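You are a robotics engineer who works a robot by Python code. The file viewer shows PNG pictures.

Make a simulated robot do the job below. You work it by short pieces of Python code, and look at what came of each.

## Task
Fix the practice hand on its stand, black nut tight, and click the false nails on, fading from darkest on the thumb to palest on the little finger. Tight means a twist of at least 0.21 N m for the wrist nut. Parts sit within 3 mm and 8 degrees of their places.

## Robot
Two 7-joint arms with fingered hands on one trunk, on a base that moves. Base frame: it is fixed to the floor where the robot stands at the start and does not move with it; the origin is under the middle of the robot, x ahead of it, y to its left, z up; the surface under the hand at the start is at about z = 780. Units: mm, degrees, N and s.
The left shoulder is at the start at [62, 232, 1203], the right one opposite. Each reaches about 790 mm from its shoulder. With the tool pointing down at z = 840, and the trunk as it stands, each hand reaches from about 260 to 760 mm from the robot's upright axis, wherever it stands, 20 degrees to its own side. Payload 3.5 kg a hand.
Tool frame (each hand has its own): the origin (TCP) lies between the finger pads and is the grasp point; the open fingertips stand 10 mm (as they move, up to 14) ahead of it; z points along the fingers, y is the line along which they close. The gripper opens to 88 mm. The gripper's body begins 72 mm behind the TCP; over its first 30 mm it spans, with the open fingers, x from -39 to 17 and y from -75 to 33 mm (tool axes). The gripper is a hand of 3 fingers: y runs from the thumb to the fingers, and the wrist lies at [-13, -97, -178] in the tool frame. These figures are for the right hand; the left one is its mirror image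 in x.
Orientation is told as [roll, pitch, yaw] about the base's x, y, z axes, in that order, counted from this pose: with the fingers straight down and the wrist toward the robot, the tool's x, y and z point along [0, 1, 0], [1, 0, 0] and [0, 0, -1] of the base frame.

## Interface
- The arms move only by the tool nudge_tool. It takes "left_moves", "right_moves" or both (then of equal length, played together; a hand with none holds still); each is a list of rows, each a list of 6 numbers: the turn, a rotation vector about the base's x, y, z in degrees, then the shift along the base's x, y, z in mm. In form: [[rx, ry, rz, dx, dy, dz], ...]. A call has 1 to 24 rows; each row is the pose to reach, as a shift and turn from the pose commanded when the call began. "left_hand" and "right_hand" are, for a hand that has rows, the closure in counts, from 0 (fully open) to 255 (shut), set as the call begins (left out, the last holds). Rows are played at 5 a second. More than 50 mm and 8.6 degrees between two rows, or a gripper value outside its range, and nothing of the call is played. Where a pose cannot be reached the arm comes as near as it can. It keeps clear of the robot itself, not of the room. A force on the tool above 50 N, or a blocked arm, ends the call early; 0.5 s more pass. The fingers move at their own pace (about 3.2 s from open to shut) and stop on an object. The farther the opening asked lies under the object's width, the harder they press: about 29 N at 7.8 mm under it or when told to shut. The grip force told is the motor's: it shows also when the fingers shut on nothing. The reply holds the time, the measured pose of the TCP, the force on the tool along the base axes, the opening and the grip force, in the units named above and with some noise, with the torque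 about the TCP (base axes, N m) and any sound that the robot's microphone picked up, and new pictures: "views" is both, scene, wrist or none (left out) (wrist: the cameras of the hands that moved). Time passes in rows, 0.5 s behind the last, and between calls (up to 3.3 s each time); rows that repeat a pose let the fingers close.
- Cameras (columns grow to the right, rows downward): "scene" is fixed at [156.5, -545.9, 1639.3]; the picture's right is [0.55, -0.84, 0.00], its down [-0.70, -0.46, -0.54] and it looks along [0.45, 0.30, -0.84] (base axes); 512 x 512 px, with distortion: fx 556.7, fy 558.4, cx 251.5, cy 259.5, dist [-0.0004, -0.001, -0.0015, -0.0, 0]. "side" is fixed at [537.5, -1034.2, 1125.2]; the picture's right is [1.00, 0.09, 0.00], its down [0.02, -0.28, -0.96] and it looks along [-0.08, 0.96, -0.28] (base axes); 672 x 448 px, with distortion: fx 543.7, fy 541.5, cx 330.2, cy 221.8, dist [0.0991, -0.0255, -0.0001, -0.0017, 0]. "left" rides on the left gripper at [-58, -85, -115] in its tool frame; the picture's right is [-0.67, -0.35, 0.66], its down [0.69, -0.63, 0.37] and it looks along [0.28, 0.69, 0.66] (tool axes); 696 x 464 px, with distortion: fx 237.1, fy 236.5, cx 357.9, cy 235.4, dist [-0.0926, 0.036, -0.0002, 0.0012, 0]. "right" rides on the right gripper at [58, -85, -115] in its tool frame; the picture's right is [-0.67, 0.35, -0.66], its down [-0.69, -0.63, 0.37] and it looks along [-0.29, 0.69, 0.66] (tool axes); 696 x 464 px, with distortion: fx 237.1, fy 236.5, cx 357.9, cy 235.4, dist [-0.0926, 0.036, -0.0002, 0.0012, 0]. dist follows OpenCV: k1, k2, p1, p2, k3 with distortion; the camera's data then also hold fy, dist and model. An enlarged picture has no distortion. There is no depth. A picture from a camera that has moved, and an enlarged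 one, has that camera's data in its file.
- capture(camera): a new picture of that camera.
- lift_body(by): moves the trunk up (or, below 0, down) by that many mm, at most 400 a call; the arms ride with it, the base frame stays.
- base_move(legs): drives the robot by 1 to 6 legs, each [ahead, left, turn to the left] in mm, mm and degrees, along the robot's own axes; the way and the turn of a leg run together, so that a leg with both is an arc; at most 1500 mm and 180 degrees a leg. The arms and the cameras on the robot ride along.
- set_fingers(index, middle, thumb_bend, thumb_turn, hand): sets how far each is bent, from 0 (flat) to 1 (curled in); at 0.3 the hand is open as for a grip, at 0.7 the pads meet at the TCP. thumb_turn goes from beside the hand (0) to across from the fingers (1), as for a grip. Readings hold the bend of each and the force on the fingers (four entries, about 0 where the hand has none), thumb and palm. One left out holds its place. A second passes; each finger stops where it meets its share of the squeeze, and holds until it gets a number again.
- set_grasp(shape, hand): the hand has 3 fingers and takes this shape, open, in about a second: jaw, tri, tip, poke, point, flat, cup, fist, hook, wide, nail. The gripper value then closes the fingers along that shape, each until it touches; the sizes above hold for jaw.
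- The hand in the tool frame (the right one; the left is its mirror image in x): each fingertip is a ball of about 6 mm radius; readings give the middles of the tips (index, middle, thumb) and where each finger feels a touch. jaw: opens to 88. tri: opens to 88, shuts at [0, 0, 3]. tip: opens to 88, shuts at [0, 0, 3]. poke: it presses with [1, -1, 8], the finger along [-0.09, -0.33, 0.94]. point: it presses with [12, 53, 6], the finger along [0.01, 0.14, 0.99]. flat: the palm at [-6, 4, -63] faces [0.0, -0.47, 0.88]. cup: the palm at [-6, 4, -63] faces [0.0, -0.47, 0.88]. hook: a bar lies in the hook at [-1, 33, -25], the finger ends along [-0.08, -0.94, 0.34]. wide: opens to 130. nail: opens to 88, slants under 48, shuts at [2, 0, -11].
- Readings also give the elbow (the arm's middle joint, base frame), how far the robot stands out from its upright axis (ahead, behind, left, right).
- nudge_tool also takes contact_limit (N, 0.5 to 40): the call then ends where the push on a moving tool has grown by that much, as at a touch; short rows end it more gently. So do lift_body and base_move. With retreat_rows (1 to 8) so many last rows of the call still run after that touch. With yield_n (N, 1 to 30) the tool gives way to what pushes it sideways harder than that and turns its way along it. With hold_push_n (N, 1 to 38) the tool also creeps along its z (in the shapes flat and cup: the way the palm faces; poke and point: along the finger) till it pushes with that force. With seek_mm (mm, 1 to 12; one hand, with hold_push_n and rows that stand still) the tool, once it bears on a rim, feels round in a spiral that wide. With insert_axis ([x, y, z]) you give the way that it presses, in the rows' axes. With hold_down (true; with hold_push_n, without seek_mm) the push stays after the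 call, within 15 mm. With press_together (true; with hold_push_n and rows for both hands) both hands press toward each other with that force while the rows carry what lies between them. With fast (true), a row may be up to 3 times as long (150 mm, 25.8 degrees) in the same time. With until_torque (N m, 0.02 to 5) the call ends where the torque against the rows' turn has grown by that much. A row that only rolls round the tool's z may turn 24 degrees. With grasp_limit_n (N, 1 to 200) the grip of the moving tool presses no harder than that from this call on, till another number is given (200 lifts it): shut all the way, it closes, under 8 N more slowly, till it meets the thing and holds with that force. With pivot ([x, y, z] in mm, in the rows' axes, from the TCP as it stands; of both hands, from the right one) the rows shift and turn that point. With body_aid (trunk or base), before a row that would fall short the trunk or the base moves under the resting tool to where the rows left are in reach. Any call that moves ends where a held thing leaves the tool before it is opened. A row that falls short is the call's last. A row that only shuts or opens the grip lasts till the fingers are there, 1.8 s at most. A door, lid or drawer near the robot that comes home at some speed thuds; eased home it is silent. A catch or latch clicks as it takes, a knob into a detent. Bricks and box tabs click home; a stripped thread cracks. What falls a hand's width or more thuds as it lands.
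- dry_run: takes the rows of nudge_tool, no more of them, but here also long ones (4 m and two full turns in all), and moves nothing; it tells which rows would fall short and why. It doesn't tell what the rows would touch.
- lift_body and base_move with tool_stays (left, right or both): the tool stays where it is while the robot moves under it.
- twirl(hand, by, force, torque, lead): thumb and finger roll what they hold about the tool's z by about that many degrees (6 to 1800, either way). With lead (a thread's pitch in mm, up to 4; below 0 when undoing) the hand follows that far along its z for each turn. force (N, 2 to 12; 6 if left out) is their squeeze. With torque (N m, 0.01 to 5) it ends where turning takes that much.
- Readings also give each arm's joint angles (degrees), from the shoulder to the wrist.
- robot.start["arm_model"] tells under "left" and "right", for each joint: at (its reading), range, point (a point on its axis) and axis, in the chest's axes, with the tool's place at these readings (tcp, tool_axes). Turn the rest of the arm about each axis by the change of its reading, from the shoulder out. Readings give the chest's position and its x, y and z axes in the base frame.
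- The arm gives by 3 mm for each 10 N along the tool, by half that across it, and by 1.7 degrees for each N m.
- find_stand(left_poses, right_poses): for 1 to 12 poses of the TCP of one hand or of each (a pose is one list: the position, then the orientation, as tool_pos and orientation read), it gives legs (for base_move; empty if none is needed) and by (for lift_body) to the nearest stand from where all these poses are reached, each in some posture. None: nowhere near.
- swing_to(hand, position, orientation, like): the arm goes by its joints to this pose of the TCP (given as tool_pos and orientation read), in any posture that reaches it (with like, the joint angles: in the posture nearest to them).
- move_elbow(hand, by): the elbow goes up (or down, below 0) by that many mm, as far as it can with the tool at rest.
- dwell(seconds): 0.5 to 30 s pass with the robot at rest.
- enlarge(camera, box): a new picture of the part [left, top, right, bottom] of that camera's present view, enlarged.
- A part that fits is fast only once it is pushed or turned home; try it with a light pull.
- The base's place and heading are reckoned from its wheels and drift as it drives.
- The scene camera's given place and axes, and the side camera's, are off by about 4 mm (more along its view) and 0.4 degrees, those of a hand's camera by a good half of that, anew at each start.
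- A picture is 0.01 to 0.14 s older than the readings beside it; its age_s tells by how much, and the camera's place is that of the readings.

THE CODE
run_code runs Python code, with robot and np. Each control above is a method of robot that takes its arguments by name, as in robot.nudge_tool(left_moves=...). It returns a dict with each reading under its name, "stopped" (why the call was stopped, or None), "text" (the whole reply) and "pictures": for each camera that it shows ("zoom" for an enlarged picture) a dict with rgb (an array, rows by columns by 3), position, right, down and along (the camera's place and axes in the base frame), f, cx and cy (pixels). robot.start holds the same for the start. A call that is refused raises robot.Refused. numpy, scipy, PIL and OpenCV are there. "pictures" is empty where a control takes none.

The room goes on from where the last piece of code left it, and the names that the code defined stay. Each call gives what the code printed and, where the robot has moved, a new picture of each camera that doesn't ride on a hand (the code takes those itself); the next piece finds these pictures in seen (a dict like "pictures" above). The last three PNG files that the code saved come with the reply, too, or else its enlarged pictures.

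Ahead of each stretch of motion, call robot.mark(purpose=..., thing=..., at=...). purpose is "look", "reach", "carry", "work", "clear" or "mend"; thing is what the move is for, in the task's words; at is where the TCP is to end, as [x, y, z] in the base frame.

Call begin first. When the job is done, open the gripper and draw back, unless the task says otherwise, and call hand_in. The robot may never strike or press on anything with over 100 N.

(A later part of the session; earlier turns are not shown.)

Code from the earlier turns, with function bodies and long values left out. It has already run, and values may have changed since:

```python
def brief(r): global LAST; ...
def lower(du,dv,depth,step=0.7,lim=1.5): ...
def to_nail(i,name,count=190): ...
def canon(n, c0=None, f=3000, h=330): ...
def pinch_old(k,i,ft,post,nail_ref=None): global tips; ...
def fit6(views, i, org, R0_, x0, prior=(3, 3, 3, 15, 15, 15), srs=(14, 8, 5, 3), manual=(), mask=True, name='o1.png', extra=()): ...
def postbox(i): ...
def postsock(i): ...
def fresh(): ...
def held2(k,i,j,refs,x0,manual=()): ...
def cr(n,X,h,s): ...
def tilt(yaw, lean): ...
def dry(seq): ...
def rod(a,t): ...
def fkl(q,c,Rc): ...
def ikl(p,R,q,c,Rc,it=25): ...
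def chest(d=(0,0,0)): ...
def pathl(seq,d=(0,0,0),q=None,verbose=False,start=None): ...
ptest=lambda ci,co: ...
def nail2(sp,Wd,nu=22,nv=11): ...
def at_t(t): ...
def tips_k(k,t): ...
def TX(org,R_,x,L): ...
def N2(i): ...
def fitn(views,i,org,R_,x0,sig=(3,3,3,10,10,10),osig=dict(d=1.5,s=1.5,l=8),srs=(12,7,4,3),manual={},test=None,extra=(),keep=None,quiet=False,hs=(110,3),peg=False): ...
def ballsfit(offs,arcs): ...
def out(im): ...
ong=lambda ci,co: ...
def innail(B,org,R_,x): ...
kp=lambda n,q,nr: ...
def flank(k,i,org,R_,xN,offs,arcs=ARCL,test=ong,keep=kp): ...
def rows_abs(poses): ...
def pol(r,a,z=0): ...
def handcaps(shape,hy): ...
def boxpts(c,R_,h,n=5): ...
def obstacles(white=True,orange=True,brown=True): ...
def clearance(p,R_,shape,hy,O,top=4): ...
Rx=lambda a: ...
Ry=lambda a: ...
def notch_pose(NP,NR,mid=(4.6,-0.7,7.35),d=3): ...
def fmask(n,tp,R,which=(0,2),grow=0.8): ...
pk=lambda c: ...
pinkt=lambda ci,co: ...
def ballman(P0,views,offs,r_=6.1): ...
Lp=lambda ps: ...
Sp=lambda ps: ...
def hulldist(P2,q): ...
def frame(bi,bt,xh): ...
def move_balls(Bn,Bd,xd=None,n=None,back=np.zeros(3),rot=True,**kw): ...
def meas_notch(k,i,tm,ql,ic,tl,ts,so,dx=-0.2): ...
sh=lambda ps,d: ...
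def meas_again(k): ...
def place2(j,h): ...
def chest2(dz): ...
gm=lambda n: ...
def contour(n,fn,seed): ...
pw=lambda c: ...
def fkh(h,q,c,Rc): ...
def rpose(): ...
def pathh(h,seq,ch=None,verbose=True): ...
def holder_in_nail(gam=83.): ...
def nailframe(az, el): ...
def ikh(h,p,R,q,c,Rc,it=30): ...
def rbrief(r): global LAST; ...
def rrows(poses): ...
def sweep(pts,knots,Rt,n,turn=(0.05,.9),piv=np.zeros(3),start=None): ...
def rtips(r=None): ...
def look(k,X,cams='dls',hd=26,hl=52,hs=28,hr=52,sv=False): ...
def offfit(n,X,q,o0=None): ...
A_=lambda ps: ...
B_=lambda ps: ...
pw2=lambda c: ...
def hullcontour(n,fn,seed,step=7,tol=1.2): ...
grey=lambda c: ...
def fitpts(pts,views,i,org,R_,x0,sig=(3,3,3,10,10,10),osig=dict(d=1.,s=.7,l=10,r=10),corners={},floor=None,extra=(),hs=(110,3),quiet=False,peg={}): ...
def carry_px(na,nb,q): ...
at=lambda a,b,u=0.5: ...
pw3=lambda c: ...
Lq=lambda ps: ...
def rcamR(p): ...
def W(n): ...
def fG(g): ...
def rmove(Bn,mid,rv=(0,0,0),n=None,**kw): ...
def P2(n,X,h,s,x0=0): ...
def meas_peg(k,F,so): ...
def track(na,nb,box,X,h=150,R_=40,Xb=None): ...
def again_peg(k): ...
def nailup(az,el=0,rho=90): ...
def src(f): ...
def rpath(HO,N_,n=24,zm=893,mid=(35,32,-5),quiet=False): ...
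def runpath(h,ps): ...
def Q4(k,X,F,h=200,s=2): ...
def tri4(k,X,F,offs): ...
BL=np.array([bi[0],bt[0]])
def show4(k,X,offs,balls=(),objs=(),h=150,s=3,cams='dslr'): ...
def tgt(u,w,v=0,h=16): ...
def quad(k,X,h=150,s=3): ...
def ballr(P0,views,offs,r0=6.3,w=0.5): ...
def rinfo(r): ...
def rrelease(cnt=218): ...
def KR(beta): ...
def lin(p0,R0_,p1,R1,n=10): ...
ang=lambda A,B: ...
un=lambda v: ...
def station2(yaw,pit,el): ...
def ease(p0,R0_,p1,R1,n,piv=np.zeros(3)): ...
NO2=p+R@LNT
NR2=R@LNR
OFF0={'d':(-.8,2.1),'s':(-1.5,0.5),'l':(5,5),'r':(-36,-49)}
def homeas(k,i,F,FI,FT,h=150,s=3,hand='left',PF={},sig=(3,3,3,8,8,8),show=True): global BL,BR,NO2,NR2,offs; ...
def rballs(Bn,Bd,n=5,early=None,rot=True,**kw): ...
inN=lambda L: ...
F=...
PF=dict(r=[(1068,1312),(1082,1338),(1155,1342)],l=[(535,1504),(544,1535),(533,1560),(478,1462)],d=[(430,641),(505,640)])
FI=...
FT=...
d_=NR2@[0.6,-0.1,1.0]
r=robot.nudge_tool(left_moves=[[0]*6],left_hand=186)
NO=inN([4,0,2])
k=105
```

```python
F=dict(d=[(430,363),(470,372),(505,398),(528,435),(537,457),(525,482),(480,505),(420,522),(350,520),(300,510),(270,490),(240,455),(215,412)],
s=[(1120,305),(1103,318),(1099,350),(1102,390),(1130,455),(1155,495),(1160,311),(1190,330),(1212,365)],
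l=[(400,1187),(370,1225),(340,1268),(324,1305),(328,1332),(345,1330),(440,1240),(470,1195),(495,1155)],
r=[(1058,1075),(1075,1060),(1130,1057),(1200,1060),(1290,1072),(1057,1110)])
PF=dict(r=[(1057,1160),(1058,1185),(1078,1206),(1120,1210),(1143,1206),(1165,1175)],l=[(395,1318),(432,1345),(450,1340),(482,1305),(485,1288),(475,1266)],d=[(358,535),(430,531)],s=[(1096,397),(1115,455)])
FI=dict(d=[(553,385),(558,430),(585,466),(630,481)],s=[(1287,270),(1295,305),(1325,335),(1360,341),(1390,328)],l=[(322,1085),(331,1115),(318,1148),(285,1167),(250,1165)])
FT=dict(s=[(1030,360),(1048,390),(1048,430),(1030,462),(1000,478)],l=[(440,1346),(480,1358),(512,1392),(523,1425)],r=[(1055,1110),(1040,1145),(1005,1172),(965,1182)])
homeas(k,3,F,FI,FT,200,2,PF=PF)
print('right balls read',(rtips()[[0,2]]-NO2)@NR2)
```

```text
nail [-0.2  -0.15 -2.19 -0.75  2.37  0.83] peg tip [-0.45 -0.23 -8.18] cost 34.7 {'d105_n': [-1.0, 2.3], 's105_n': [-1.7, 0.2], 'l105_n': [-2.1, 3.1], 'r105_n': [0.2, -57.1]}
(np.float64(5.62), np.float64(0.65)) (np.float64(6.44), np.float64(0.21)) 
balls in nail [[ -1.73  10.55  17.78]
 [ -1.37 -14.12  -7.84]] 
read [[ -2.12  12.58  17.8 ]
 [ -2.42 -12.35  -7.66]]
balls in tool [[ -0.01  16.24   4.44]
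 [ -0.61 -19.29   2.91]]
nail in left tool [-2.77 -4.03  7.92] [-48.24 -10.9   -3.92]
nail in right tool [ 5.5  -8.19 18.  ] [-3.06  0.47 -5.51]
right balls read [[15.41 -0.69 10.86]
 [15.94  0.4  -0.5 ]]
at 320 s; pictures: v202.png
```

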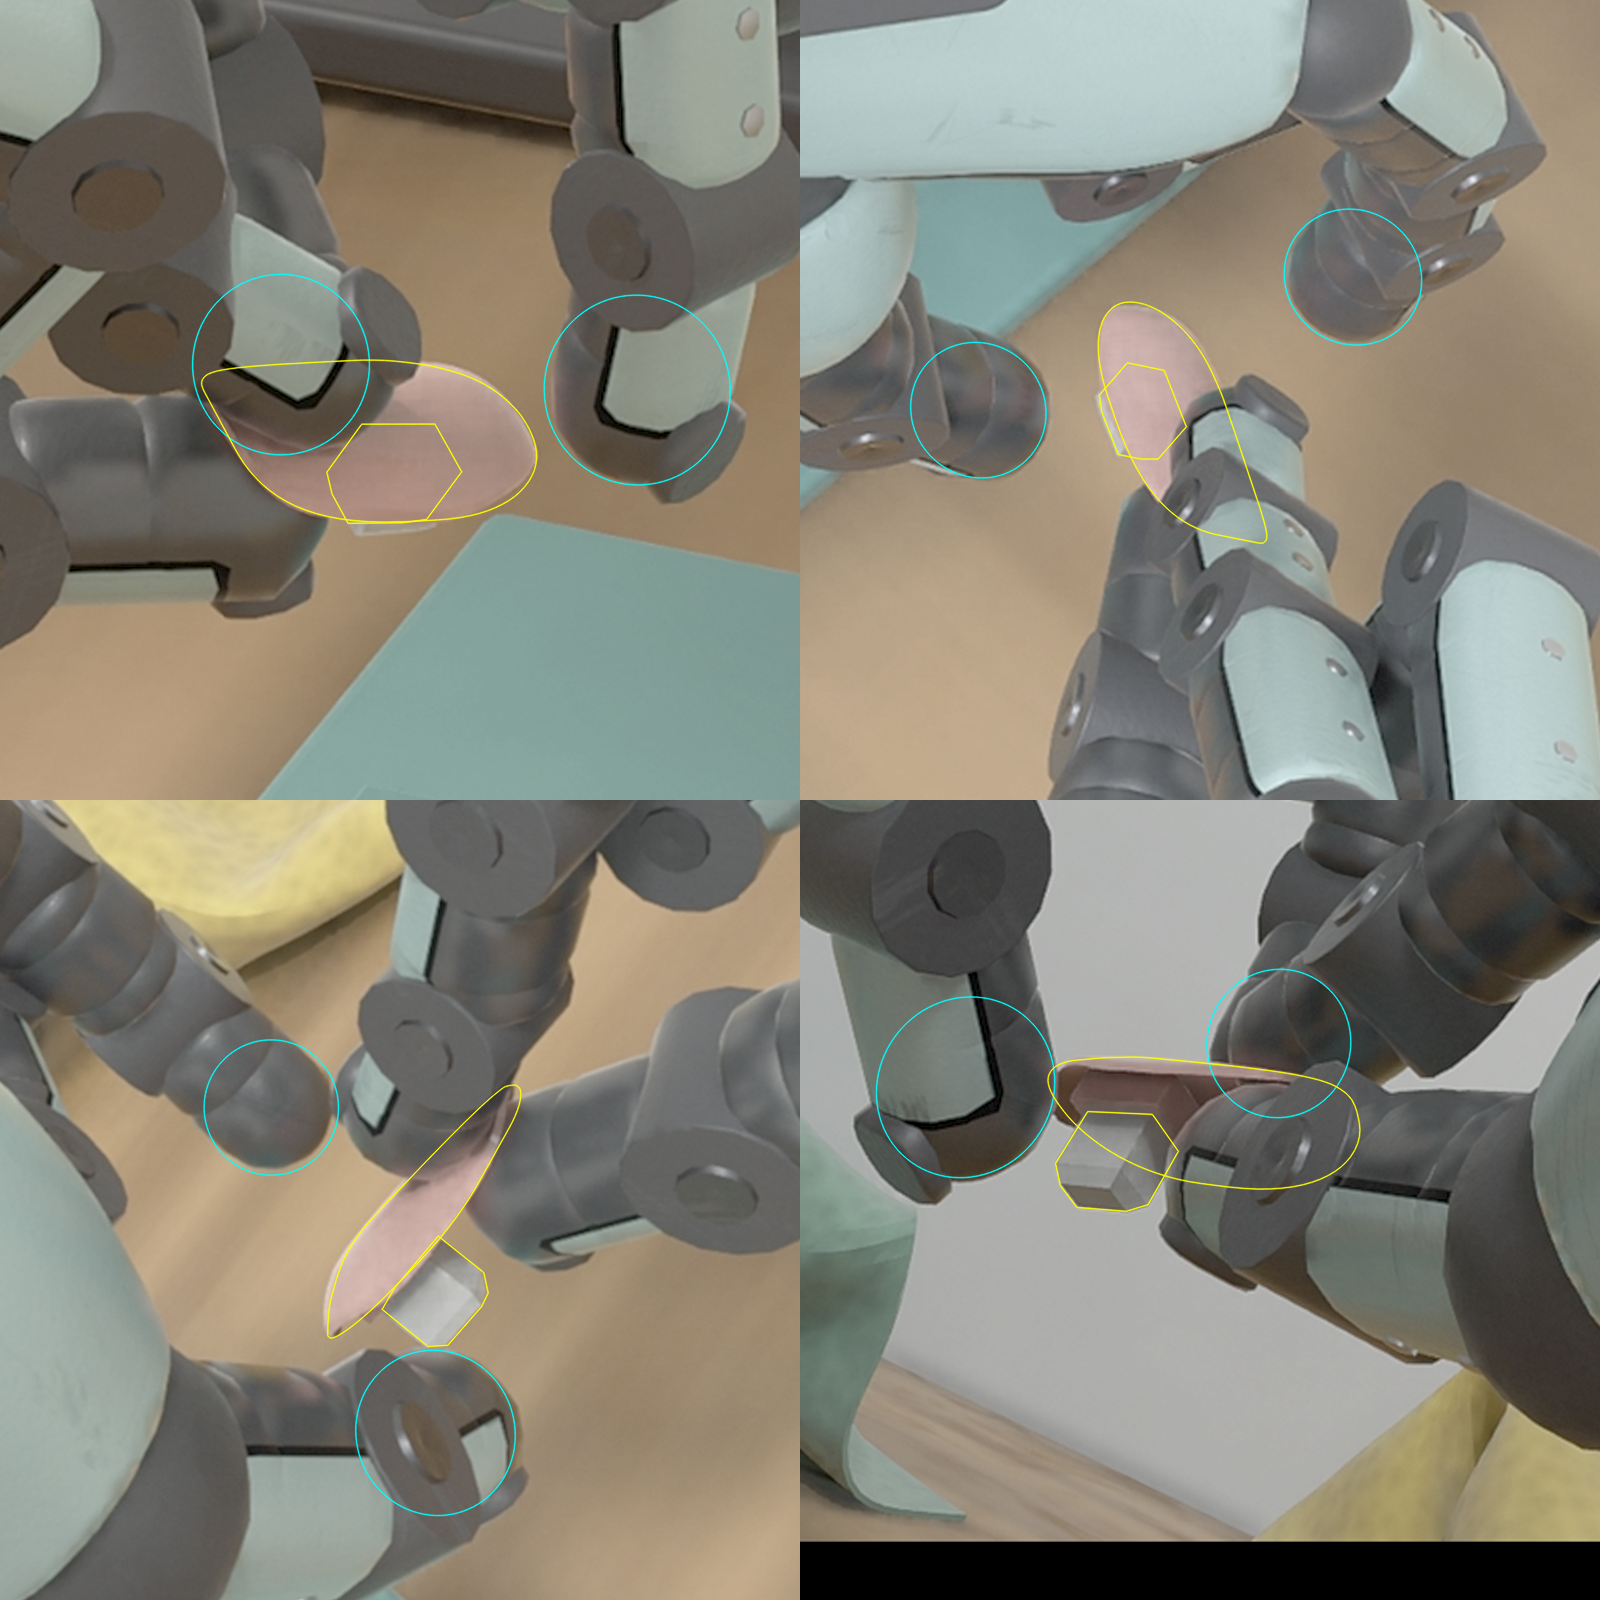

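```python
r=move_balls(BL,inN([[0.8,16,2.6],[0.8,-16.6,2.6]]),xd=-NR2[:,0],n=12,left_hand=197);rinfo(r)
k=106;look(k,NO,'dlsr',hd=30,hs=32,hl=56,hr=52);quad(k,NO)
```

```text
turn [ 25.29  37.62 -13.56] shift [-2.15 -2.22 -1.95]
t: 322.5 | tool_pos: [507.1, -548.4, 870.0] | orientation: [-19.9, 22.7, -57.7] | wrist_force: [0.0, 0.6, 0.0] | ft_torque: [-0.01, 0.02, 0.03] | finger_gap: 17.9 | gripper_force: 0.0 | finger forces: [0.1, 0.0, 0.1, 0.0, 0.0, 0.0] | fingertips: [[0.1, 15.5, 3.7], [7.8, -3.3, -39.6], [-0.4, -15.8, 2.5]] | joint angles: [92.1, 21.1, -70.3, 68.0, 113.9, -81.0, 53.6]
['right_tool_pos: [494.6, -557.5, 877.0]', 'right_orientation: [33.2, -60.4, -14.0]', 'right_finger_gap: 0.0', 'right_finger forces: [4.0, 0.0, 0.1, 0.0, 4.1, 0.0]', 'right_fingertips: [[0.7, 2.6, 3.3], [-8.5, -3.4, -43.8], [0.1, -8.8, 3.0]]', 'right_touch: [[1.0, -0.8, 3.8], -, [0.5, -3.7, 3.3]]']
at 323 s; pictures: scene, side, v203.png
```

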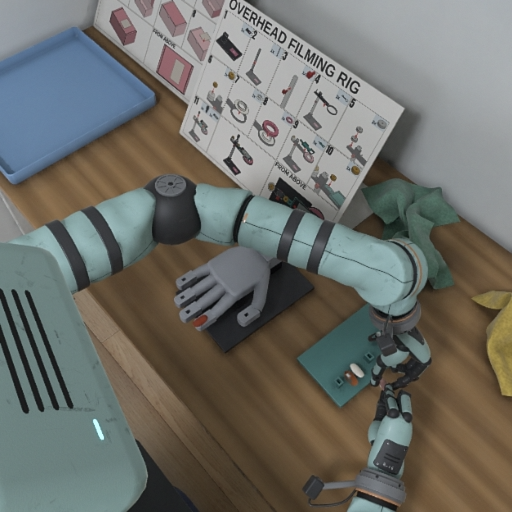

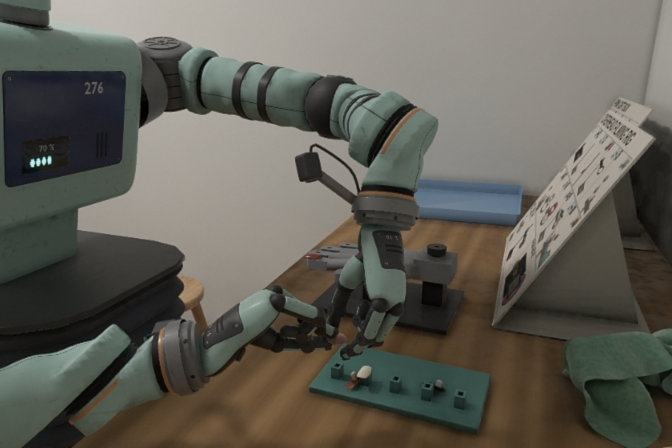

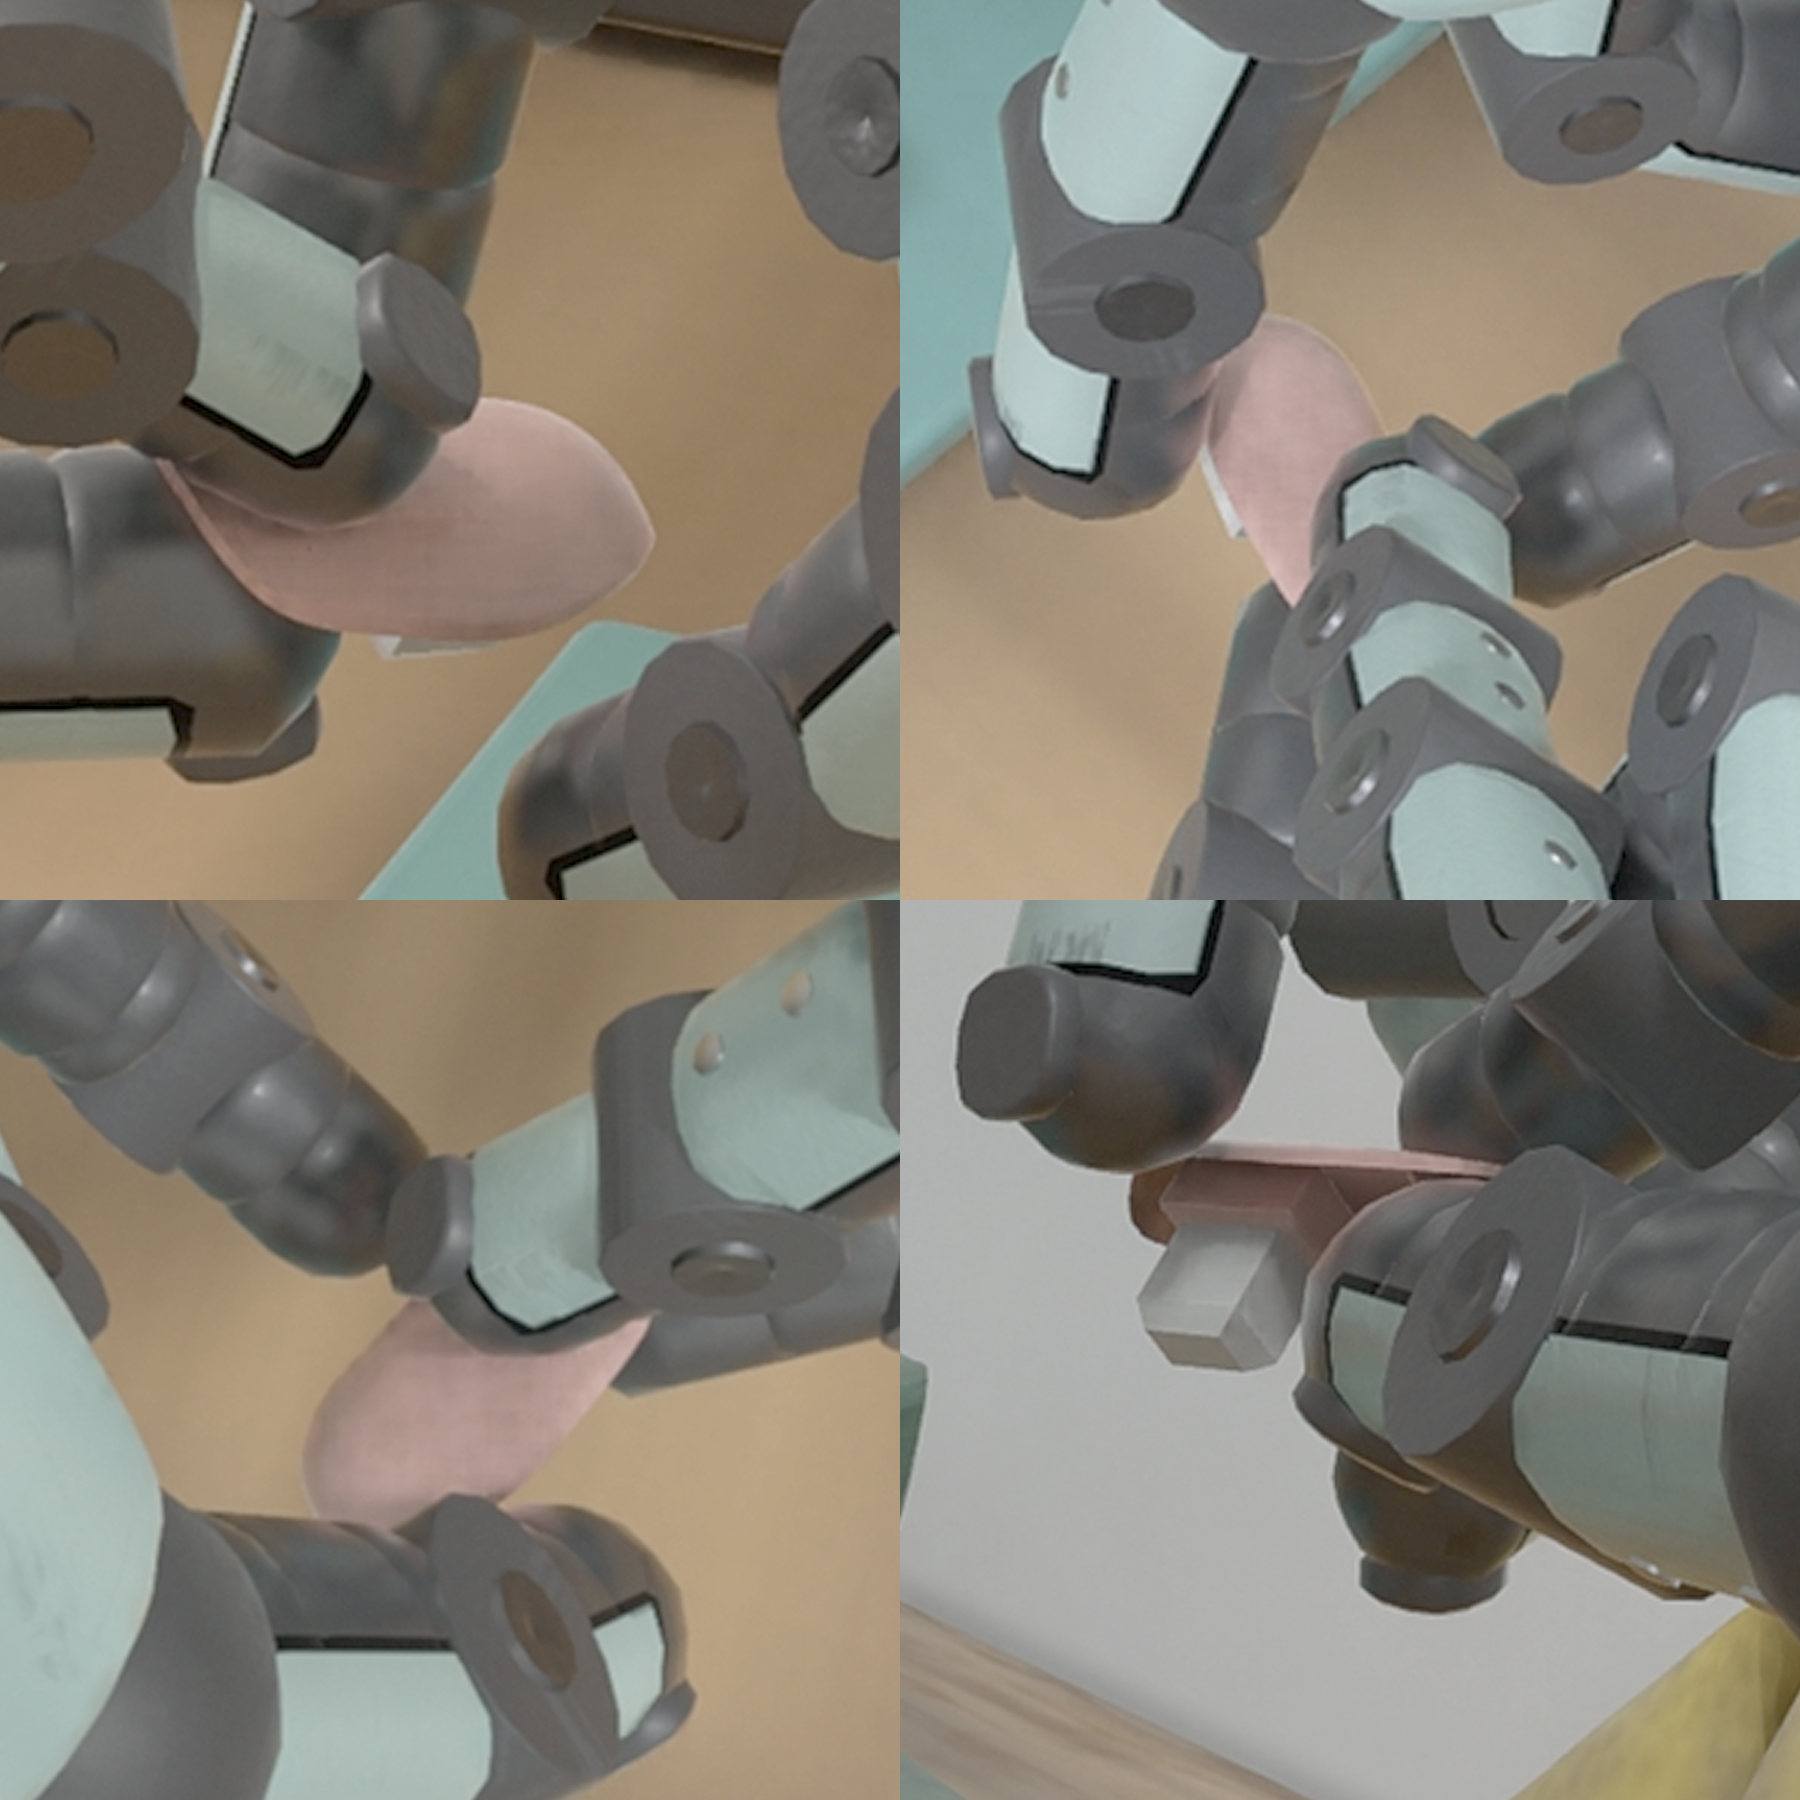

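```python
F=dict(d=[(490,398),(540,408),(590,435),(630,485),(655,535),(640,570),(590,605),(530,632),(470,640),(400,635),(330,629),(280,610),(240,578),(200,525),(165,465)],
s=[(1275,314),(1310,327),(1345,360),(1378,420),(1212,455),(1245,535),(1285,598)],
l=[(405,1310),(365,1355),(325,1405),(305,1445),(305,1485),(318,1513),(510,1498),(560,1450),(610,1390),(648,1330)],
r=[(1135,1175),(1128,1205),(1142,1232),(1230,1142),(1330,1146),(1420,1153),(1490,1163)])
PF=dict(r=[(1137,1300),(1141,1335),(1172,1364),(1240,1370),(1275,1363),(1296,1330),(1160,1260)],d=[(385,659),(375,638),(450,655),(500,651)],s=[(1203,460),(1228,535)])
FI=dict(d=[(555,725),(515,765),(498,815),(500,870)],s=[(1490,428),(1520,597),(1555,606),(1595,590)],l=[(260,1247),(310,1272),(350,1276),(380,1267),(420,1148)],r=[(1335,1460),(1335,1495),(1350,1535),(1520,1545)])
FT=dict(s=[(1205,440),(1185,478),(1150,508),(1095,520),(1045,512)],l=[(555,1503),(605,1518),(655,1555),(683,1600)],r=[(1040,1145),(1085,1168),(1135,1171),(1195,1150),(1235,1110),(1262,1060)])
OFF0.update(r=(0,-57),l=(0,3))
homeas(k,3,F,FI,FT,PF=PF,sig=(2,2,2,4,4,4))
```

```text
nail [ 0.01  0.28 -0.19  1.91 -0.08  0.78] peg tip [ 0.02  0.48 -6.19] cost 41.6 {'d106_n': [-1.0, 2.5], 's106_n': [-1.7, -0.1], 'l106_n': [-2.5, 2.0], 'r106_n': [0.9, -58.2]}
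(np.float64(5.76), np.float64(0.48)) (np.float64(6.41), np.float64(0.59)) 
balls in nail [[  1.73  17.91   0.23]
 [  0.81 -14.87   1.09]] 
read [[  0.96  17.81  -0.25]
 [  0.26 -13.5    0.58]]
balls in tool [[ -0.27  15.64   5.72]
 [ -0.6  -17.14   4.47]]
nail in left tool [ 0.78 -2.33  5.74] [-0.68  0.1   2.19]
nail in right tool [ 5.54 -8.31 18.16] [-0.98  0.45 -4.73]
at 323 s; pictures: v204.png
```

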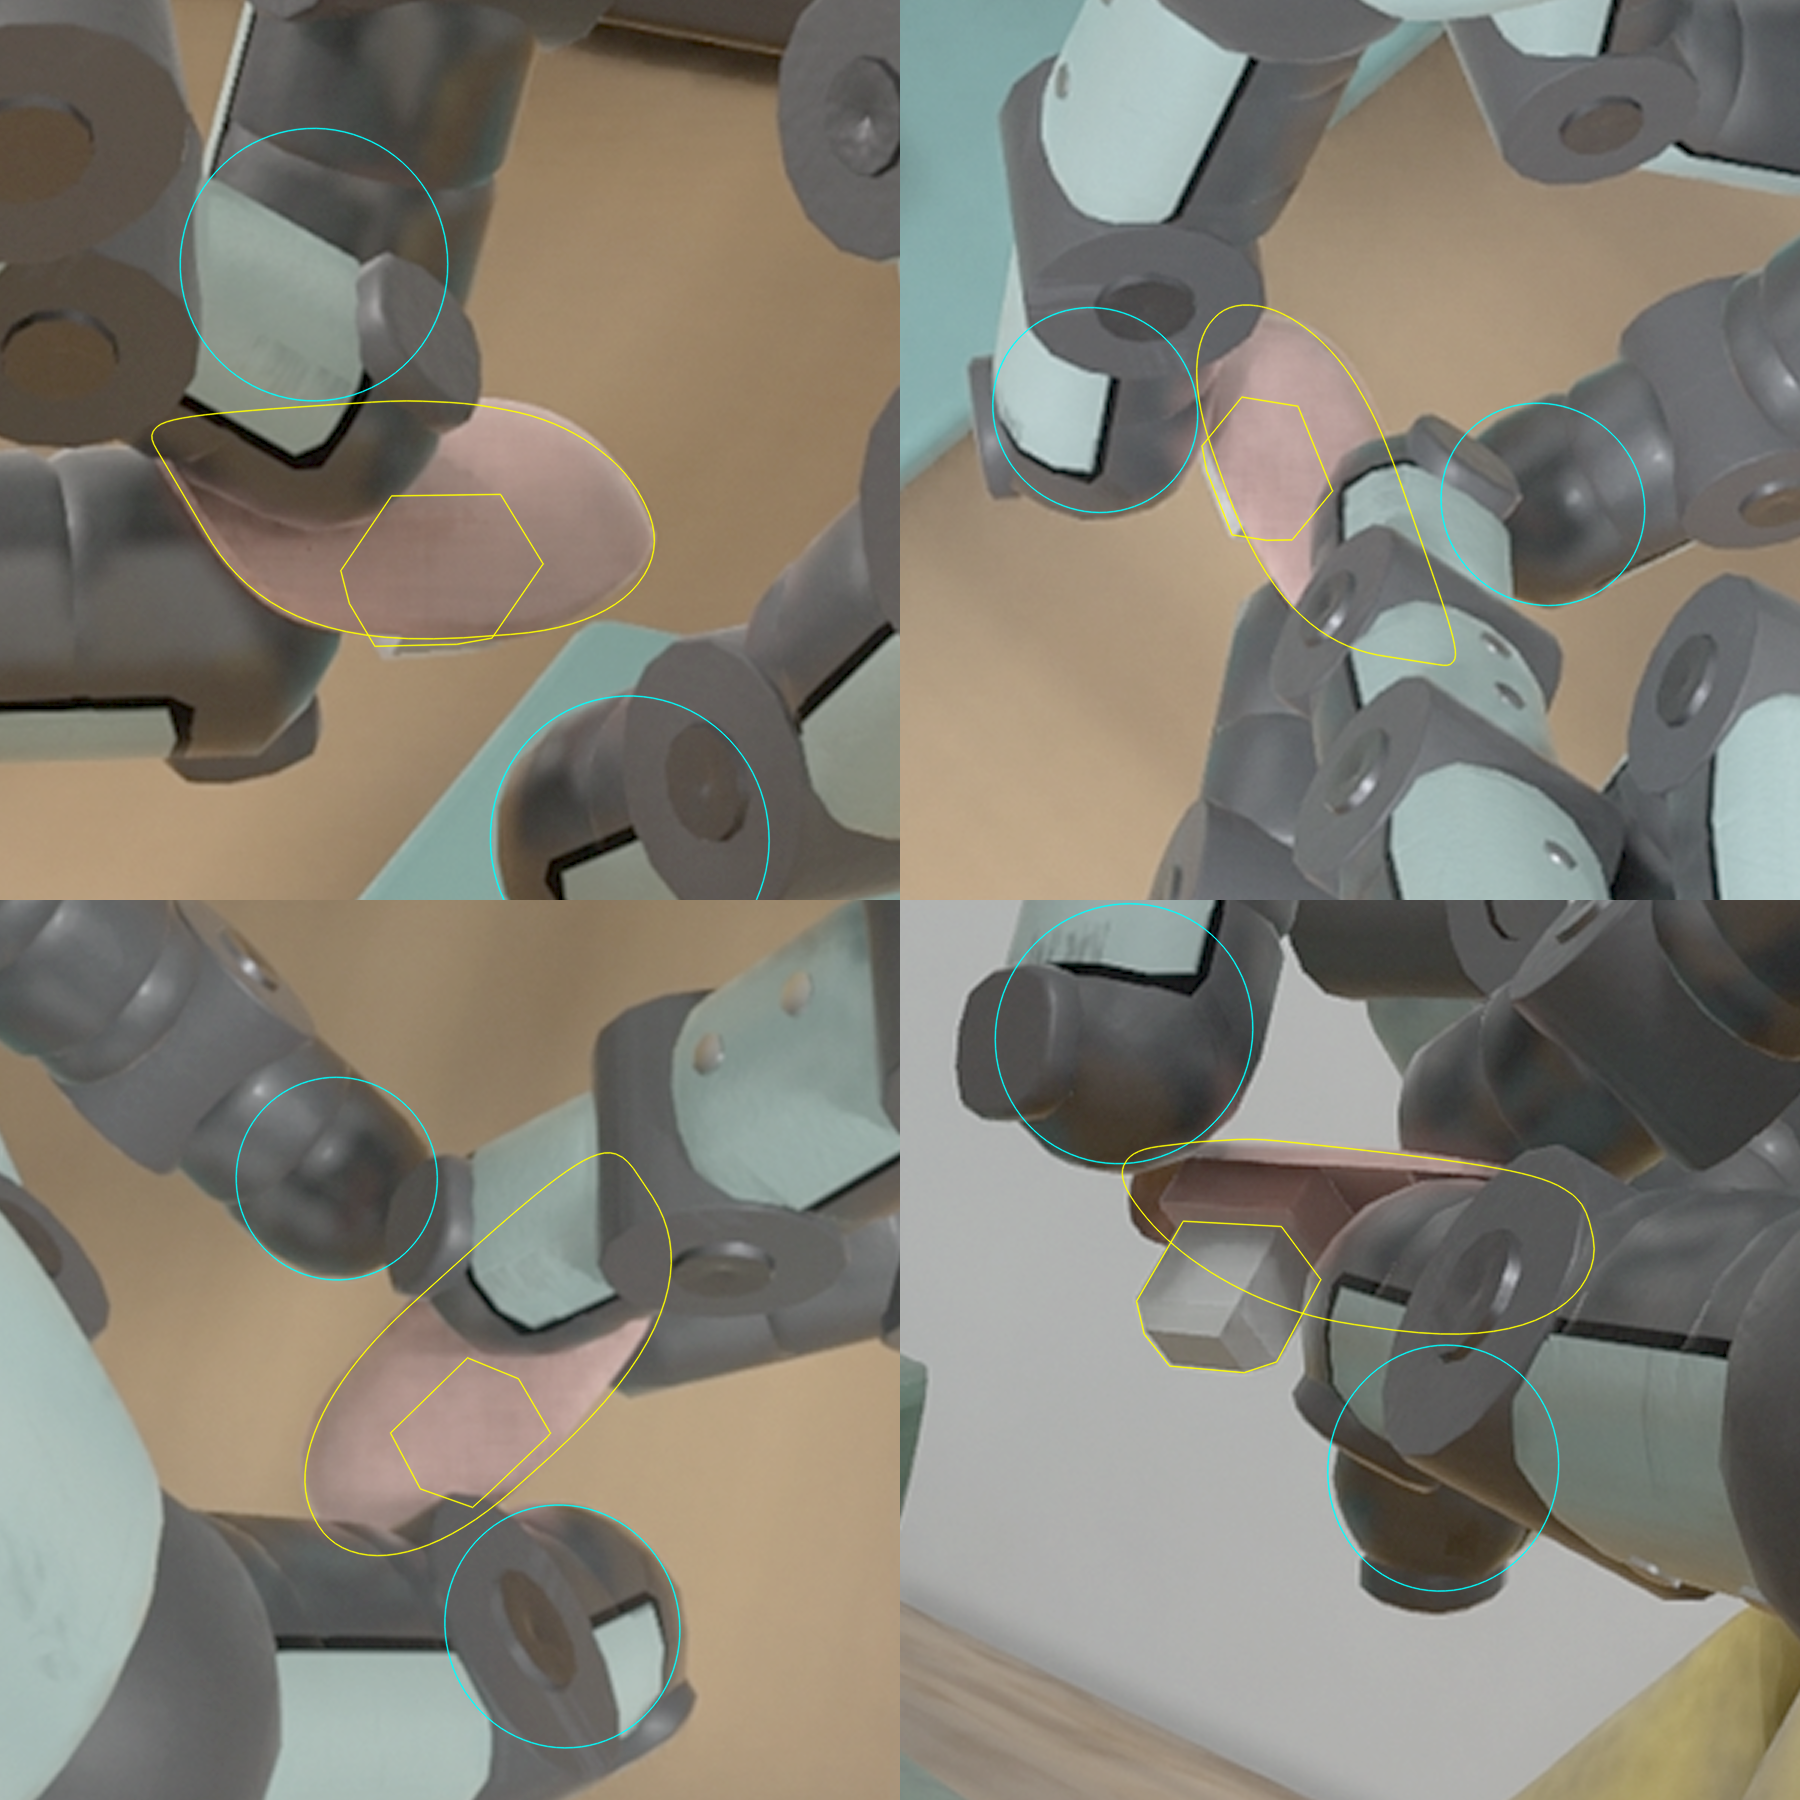

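```python
r=move_balls(BL,inN([[1.4,16.05,2.25],[1.4,-16.7,1.85]]),xd=-NR2[:,0],n=2,left_hand=207);rinfo(r)
k=107;look(k,NO,'dlsr',hd=30,hs=32,hl=56,hr=52);quad(k,NO)
```

```text
turn [-0.76 -1.66  2.03] shift [-0.37  1.12  1.99]
t: 323.3 | tool_pos: [506.1, -547.0, 870.7] | orientation: [-19.0, 21.1, -54.9] | wrist_force: [0.3, -0.6, -0.5] | ft_torque: [0.01, 0.0, 0.02] | finger_gap: 14.8 | gripper_force: 0.1 | finger forces: [0.1, 0.0, 0.1, 0.1, 0.0, 0.0] | fingertips: [[-1.3, 13.5, 3.8], [7.8, -3.3, -39.6], [-0.1, -15.1, 2.5]] | joint angles: [92.1, 23.0, -71.0, 72.2, 110.7, -78.6, 57.6]
['right_tool_pos: [494.6, -557.4, 877.0]', 'right_orientation: [33.2, -60.4, -14.0]', 'right_finger_gap: 0.0', 'right_finger forces: [4.1, 0.0, 0.1, 0.0, 4.2, 0.0]', 'right_fingertips: [[0.7, 2.6, 3.3], [-8.5, -3.4, -43.8], [0.1, -8.8, 3.0]]', 'right_touch: [[0.3, -1.5, 3.4], -, [0.1, -4.3, 3.0]]']
at 323 s; pictures: scene, side, v205.png
```

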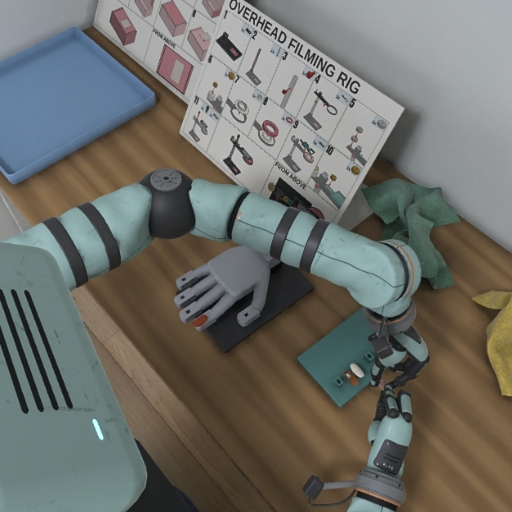

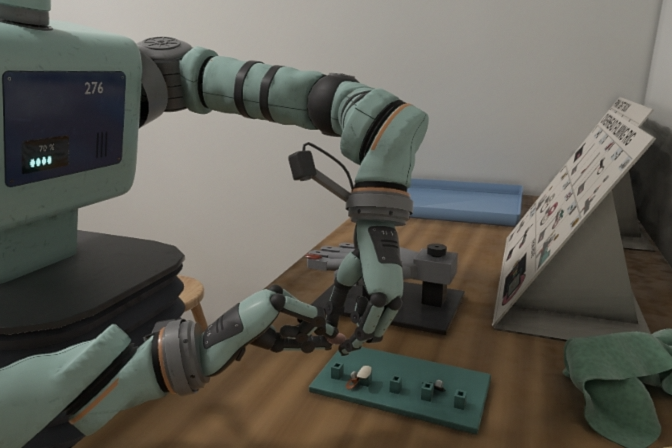

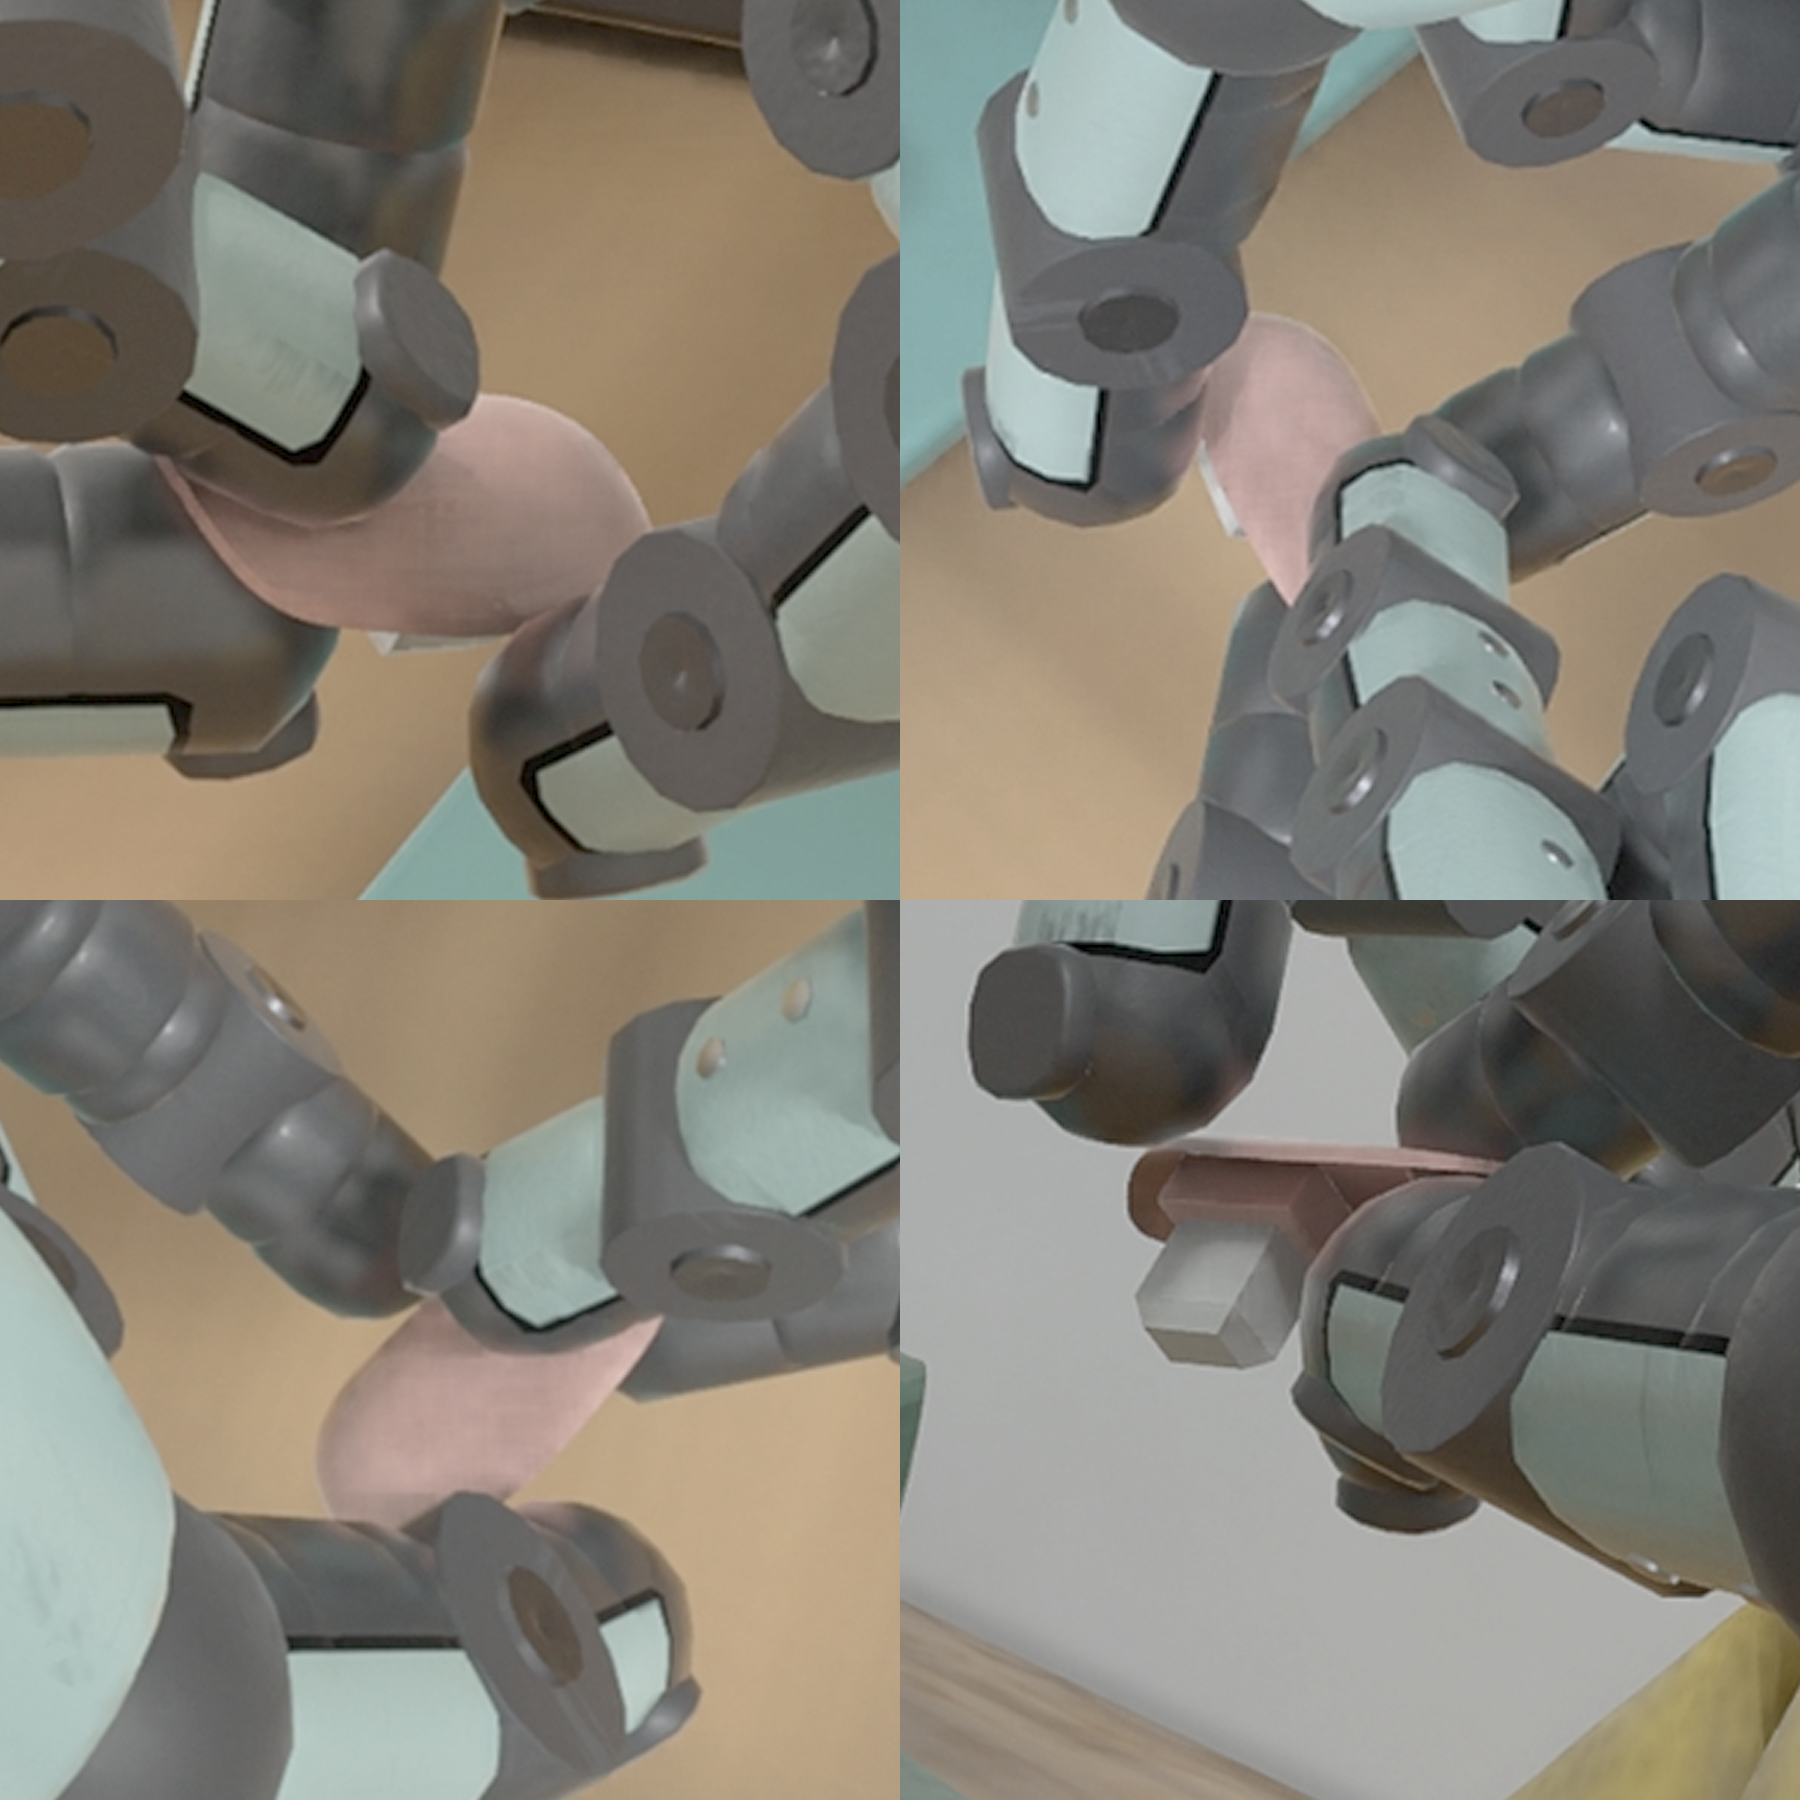

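```python
mv=lambda q,d:[(a+d[0],b+d[1]) for a,b in q]
F=dict(d=mv([(490,398),(540,408),(590,435),(630,485),(470,640),(400,635),(330,629),(280,610),(240,578),(200,525),(165,465)],(-2,-4)),
s=mv(F['s'],(-2,0)),
l=[(418,1308),(378,1352),(338,1400),(318,1440),(317,1480),(330,1513),(520,1493),(570,1447),(620,1388),(660,1328)],
r=mv(F['r'],(-2,-3)))
PF=dict(r=mv(PF['r'],(-2,-3)),d=mv(PF['d'][:3],(-2,-4)),s=mv(PF['s'],(-2,0)))
FI=dict(d=[(525,625),(488,665),(470,715),(472,770),(495,820)],s=[(1455,395),(1520,580),(1560,565)],l=[(285,1288),(335,1313),(375,1318),(410,1306)],r=[(1320,1432),(1335,1463)])
FT=dict(s=[(1198,450),(1178,487),(1143,516),(1088,527),(1040,519)],l=[(560,1501),(610,1516),(660,1553),(688,1598)],r=[(1052,1122),(1095,1143),(1145,1145),(1205,1125),(1245,1085),(1272,1035)])
homeas(k,3,F,FI,FT,PF=PF,sig=(2,2,2,3,3,3))
```

```text
nail [-0.08 -0.06 -0.01 -0.27  0.12 -1.19] peg tip [-0.1  -0.09 -6.01] cost 32.5 {'d107_n': [-0.8, 2.5], 's107_n': [-1.7, 0.1], 'l107_n': [1.2, 0.1], 'r107_n': [0.4, -57.9]}
(np.float64(5.94), np.float64(0.7)) (np.float64(6.39), np.float64(0.77)) 
balls in nail [[  1.61  13.9    2.21]
 [  2.25 -15.86   1.56]] 
read [[  2.78  12.88   2.05]
 [  2.02 -15.77   1.71]]
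balls in tool [[  0.25  14.55   6.19]
 [  0.08 -15.2    5.15]]
nail in left tool [2.09 0.57 7.6 ] [-3.26  0.37 -0.88]
nail in right tool [ 5.53 -8.3  18.19] [-1.25  0.57 -5.92]
at 323 s; pictures: v206.png
```

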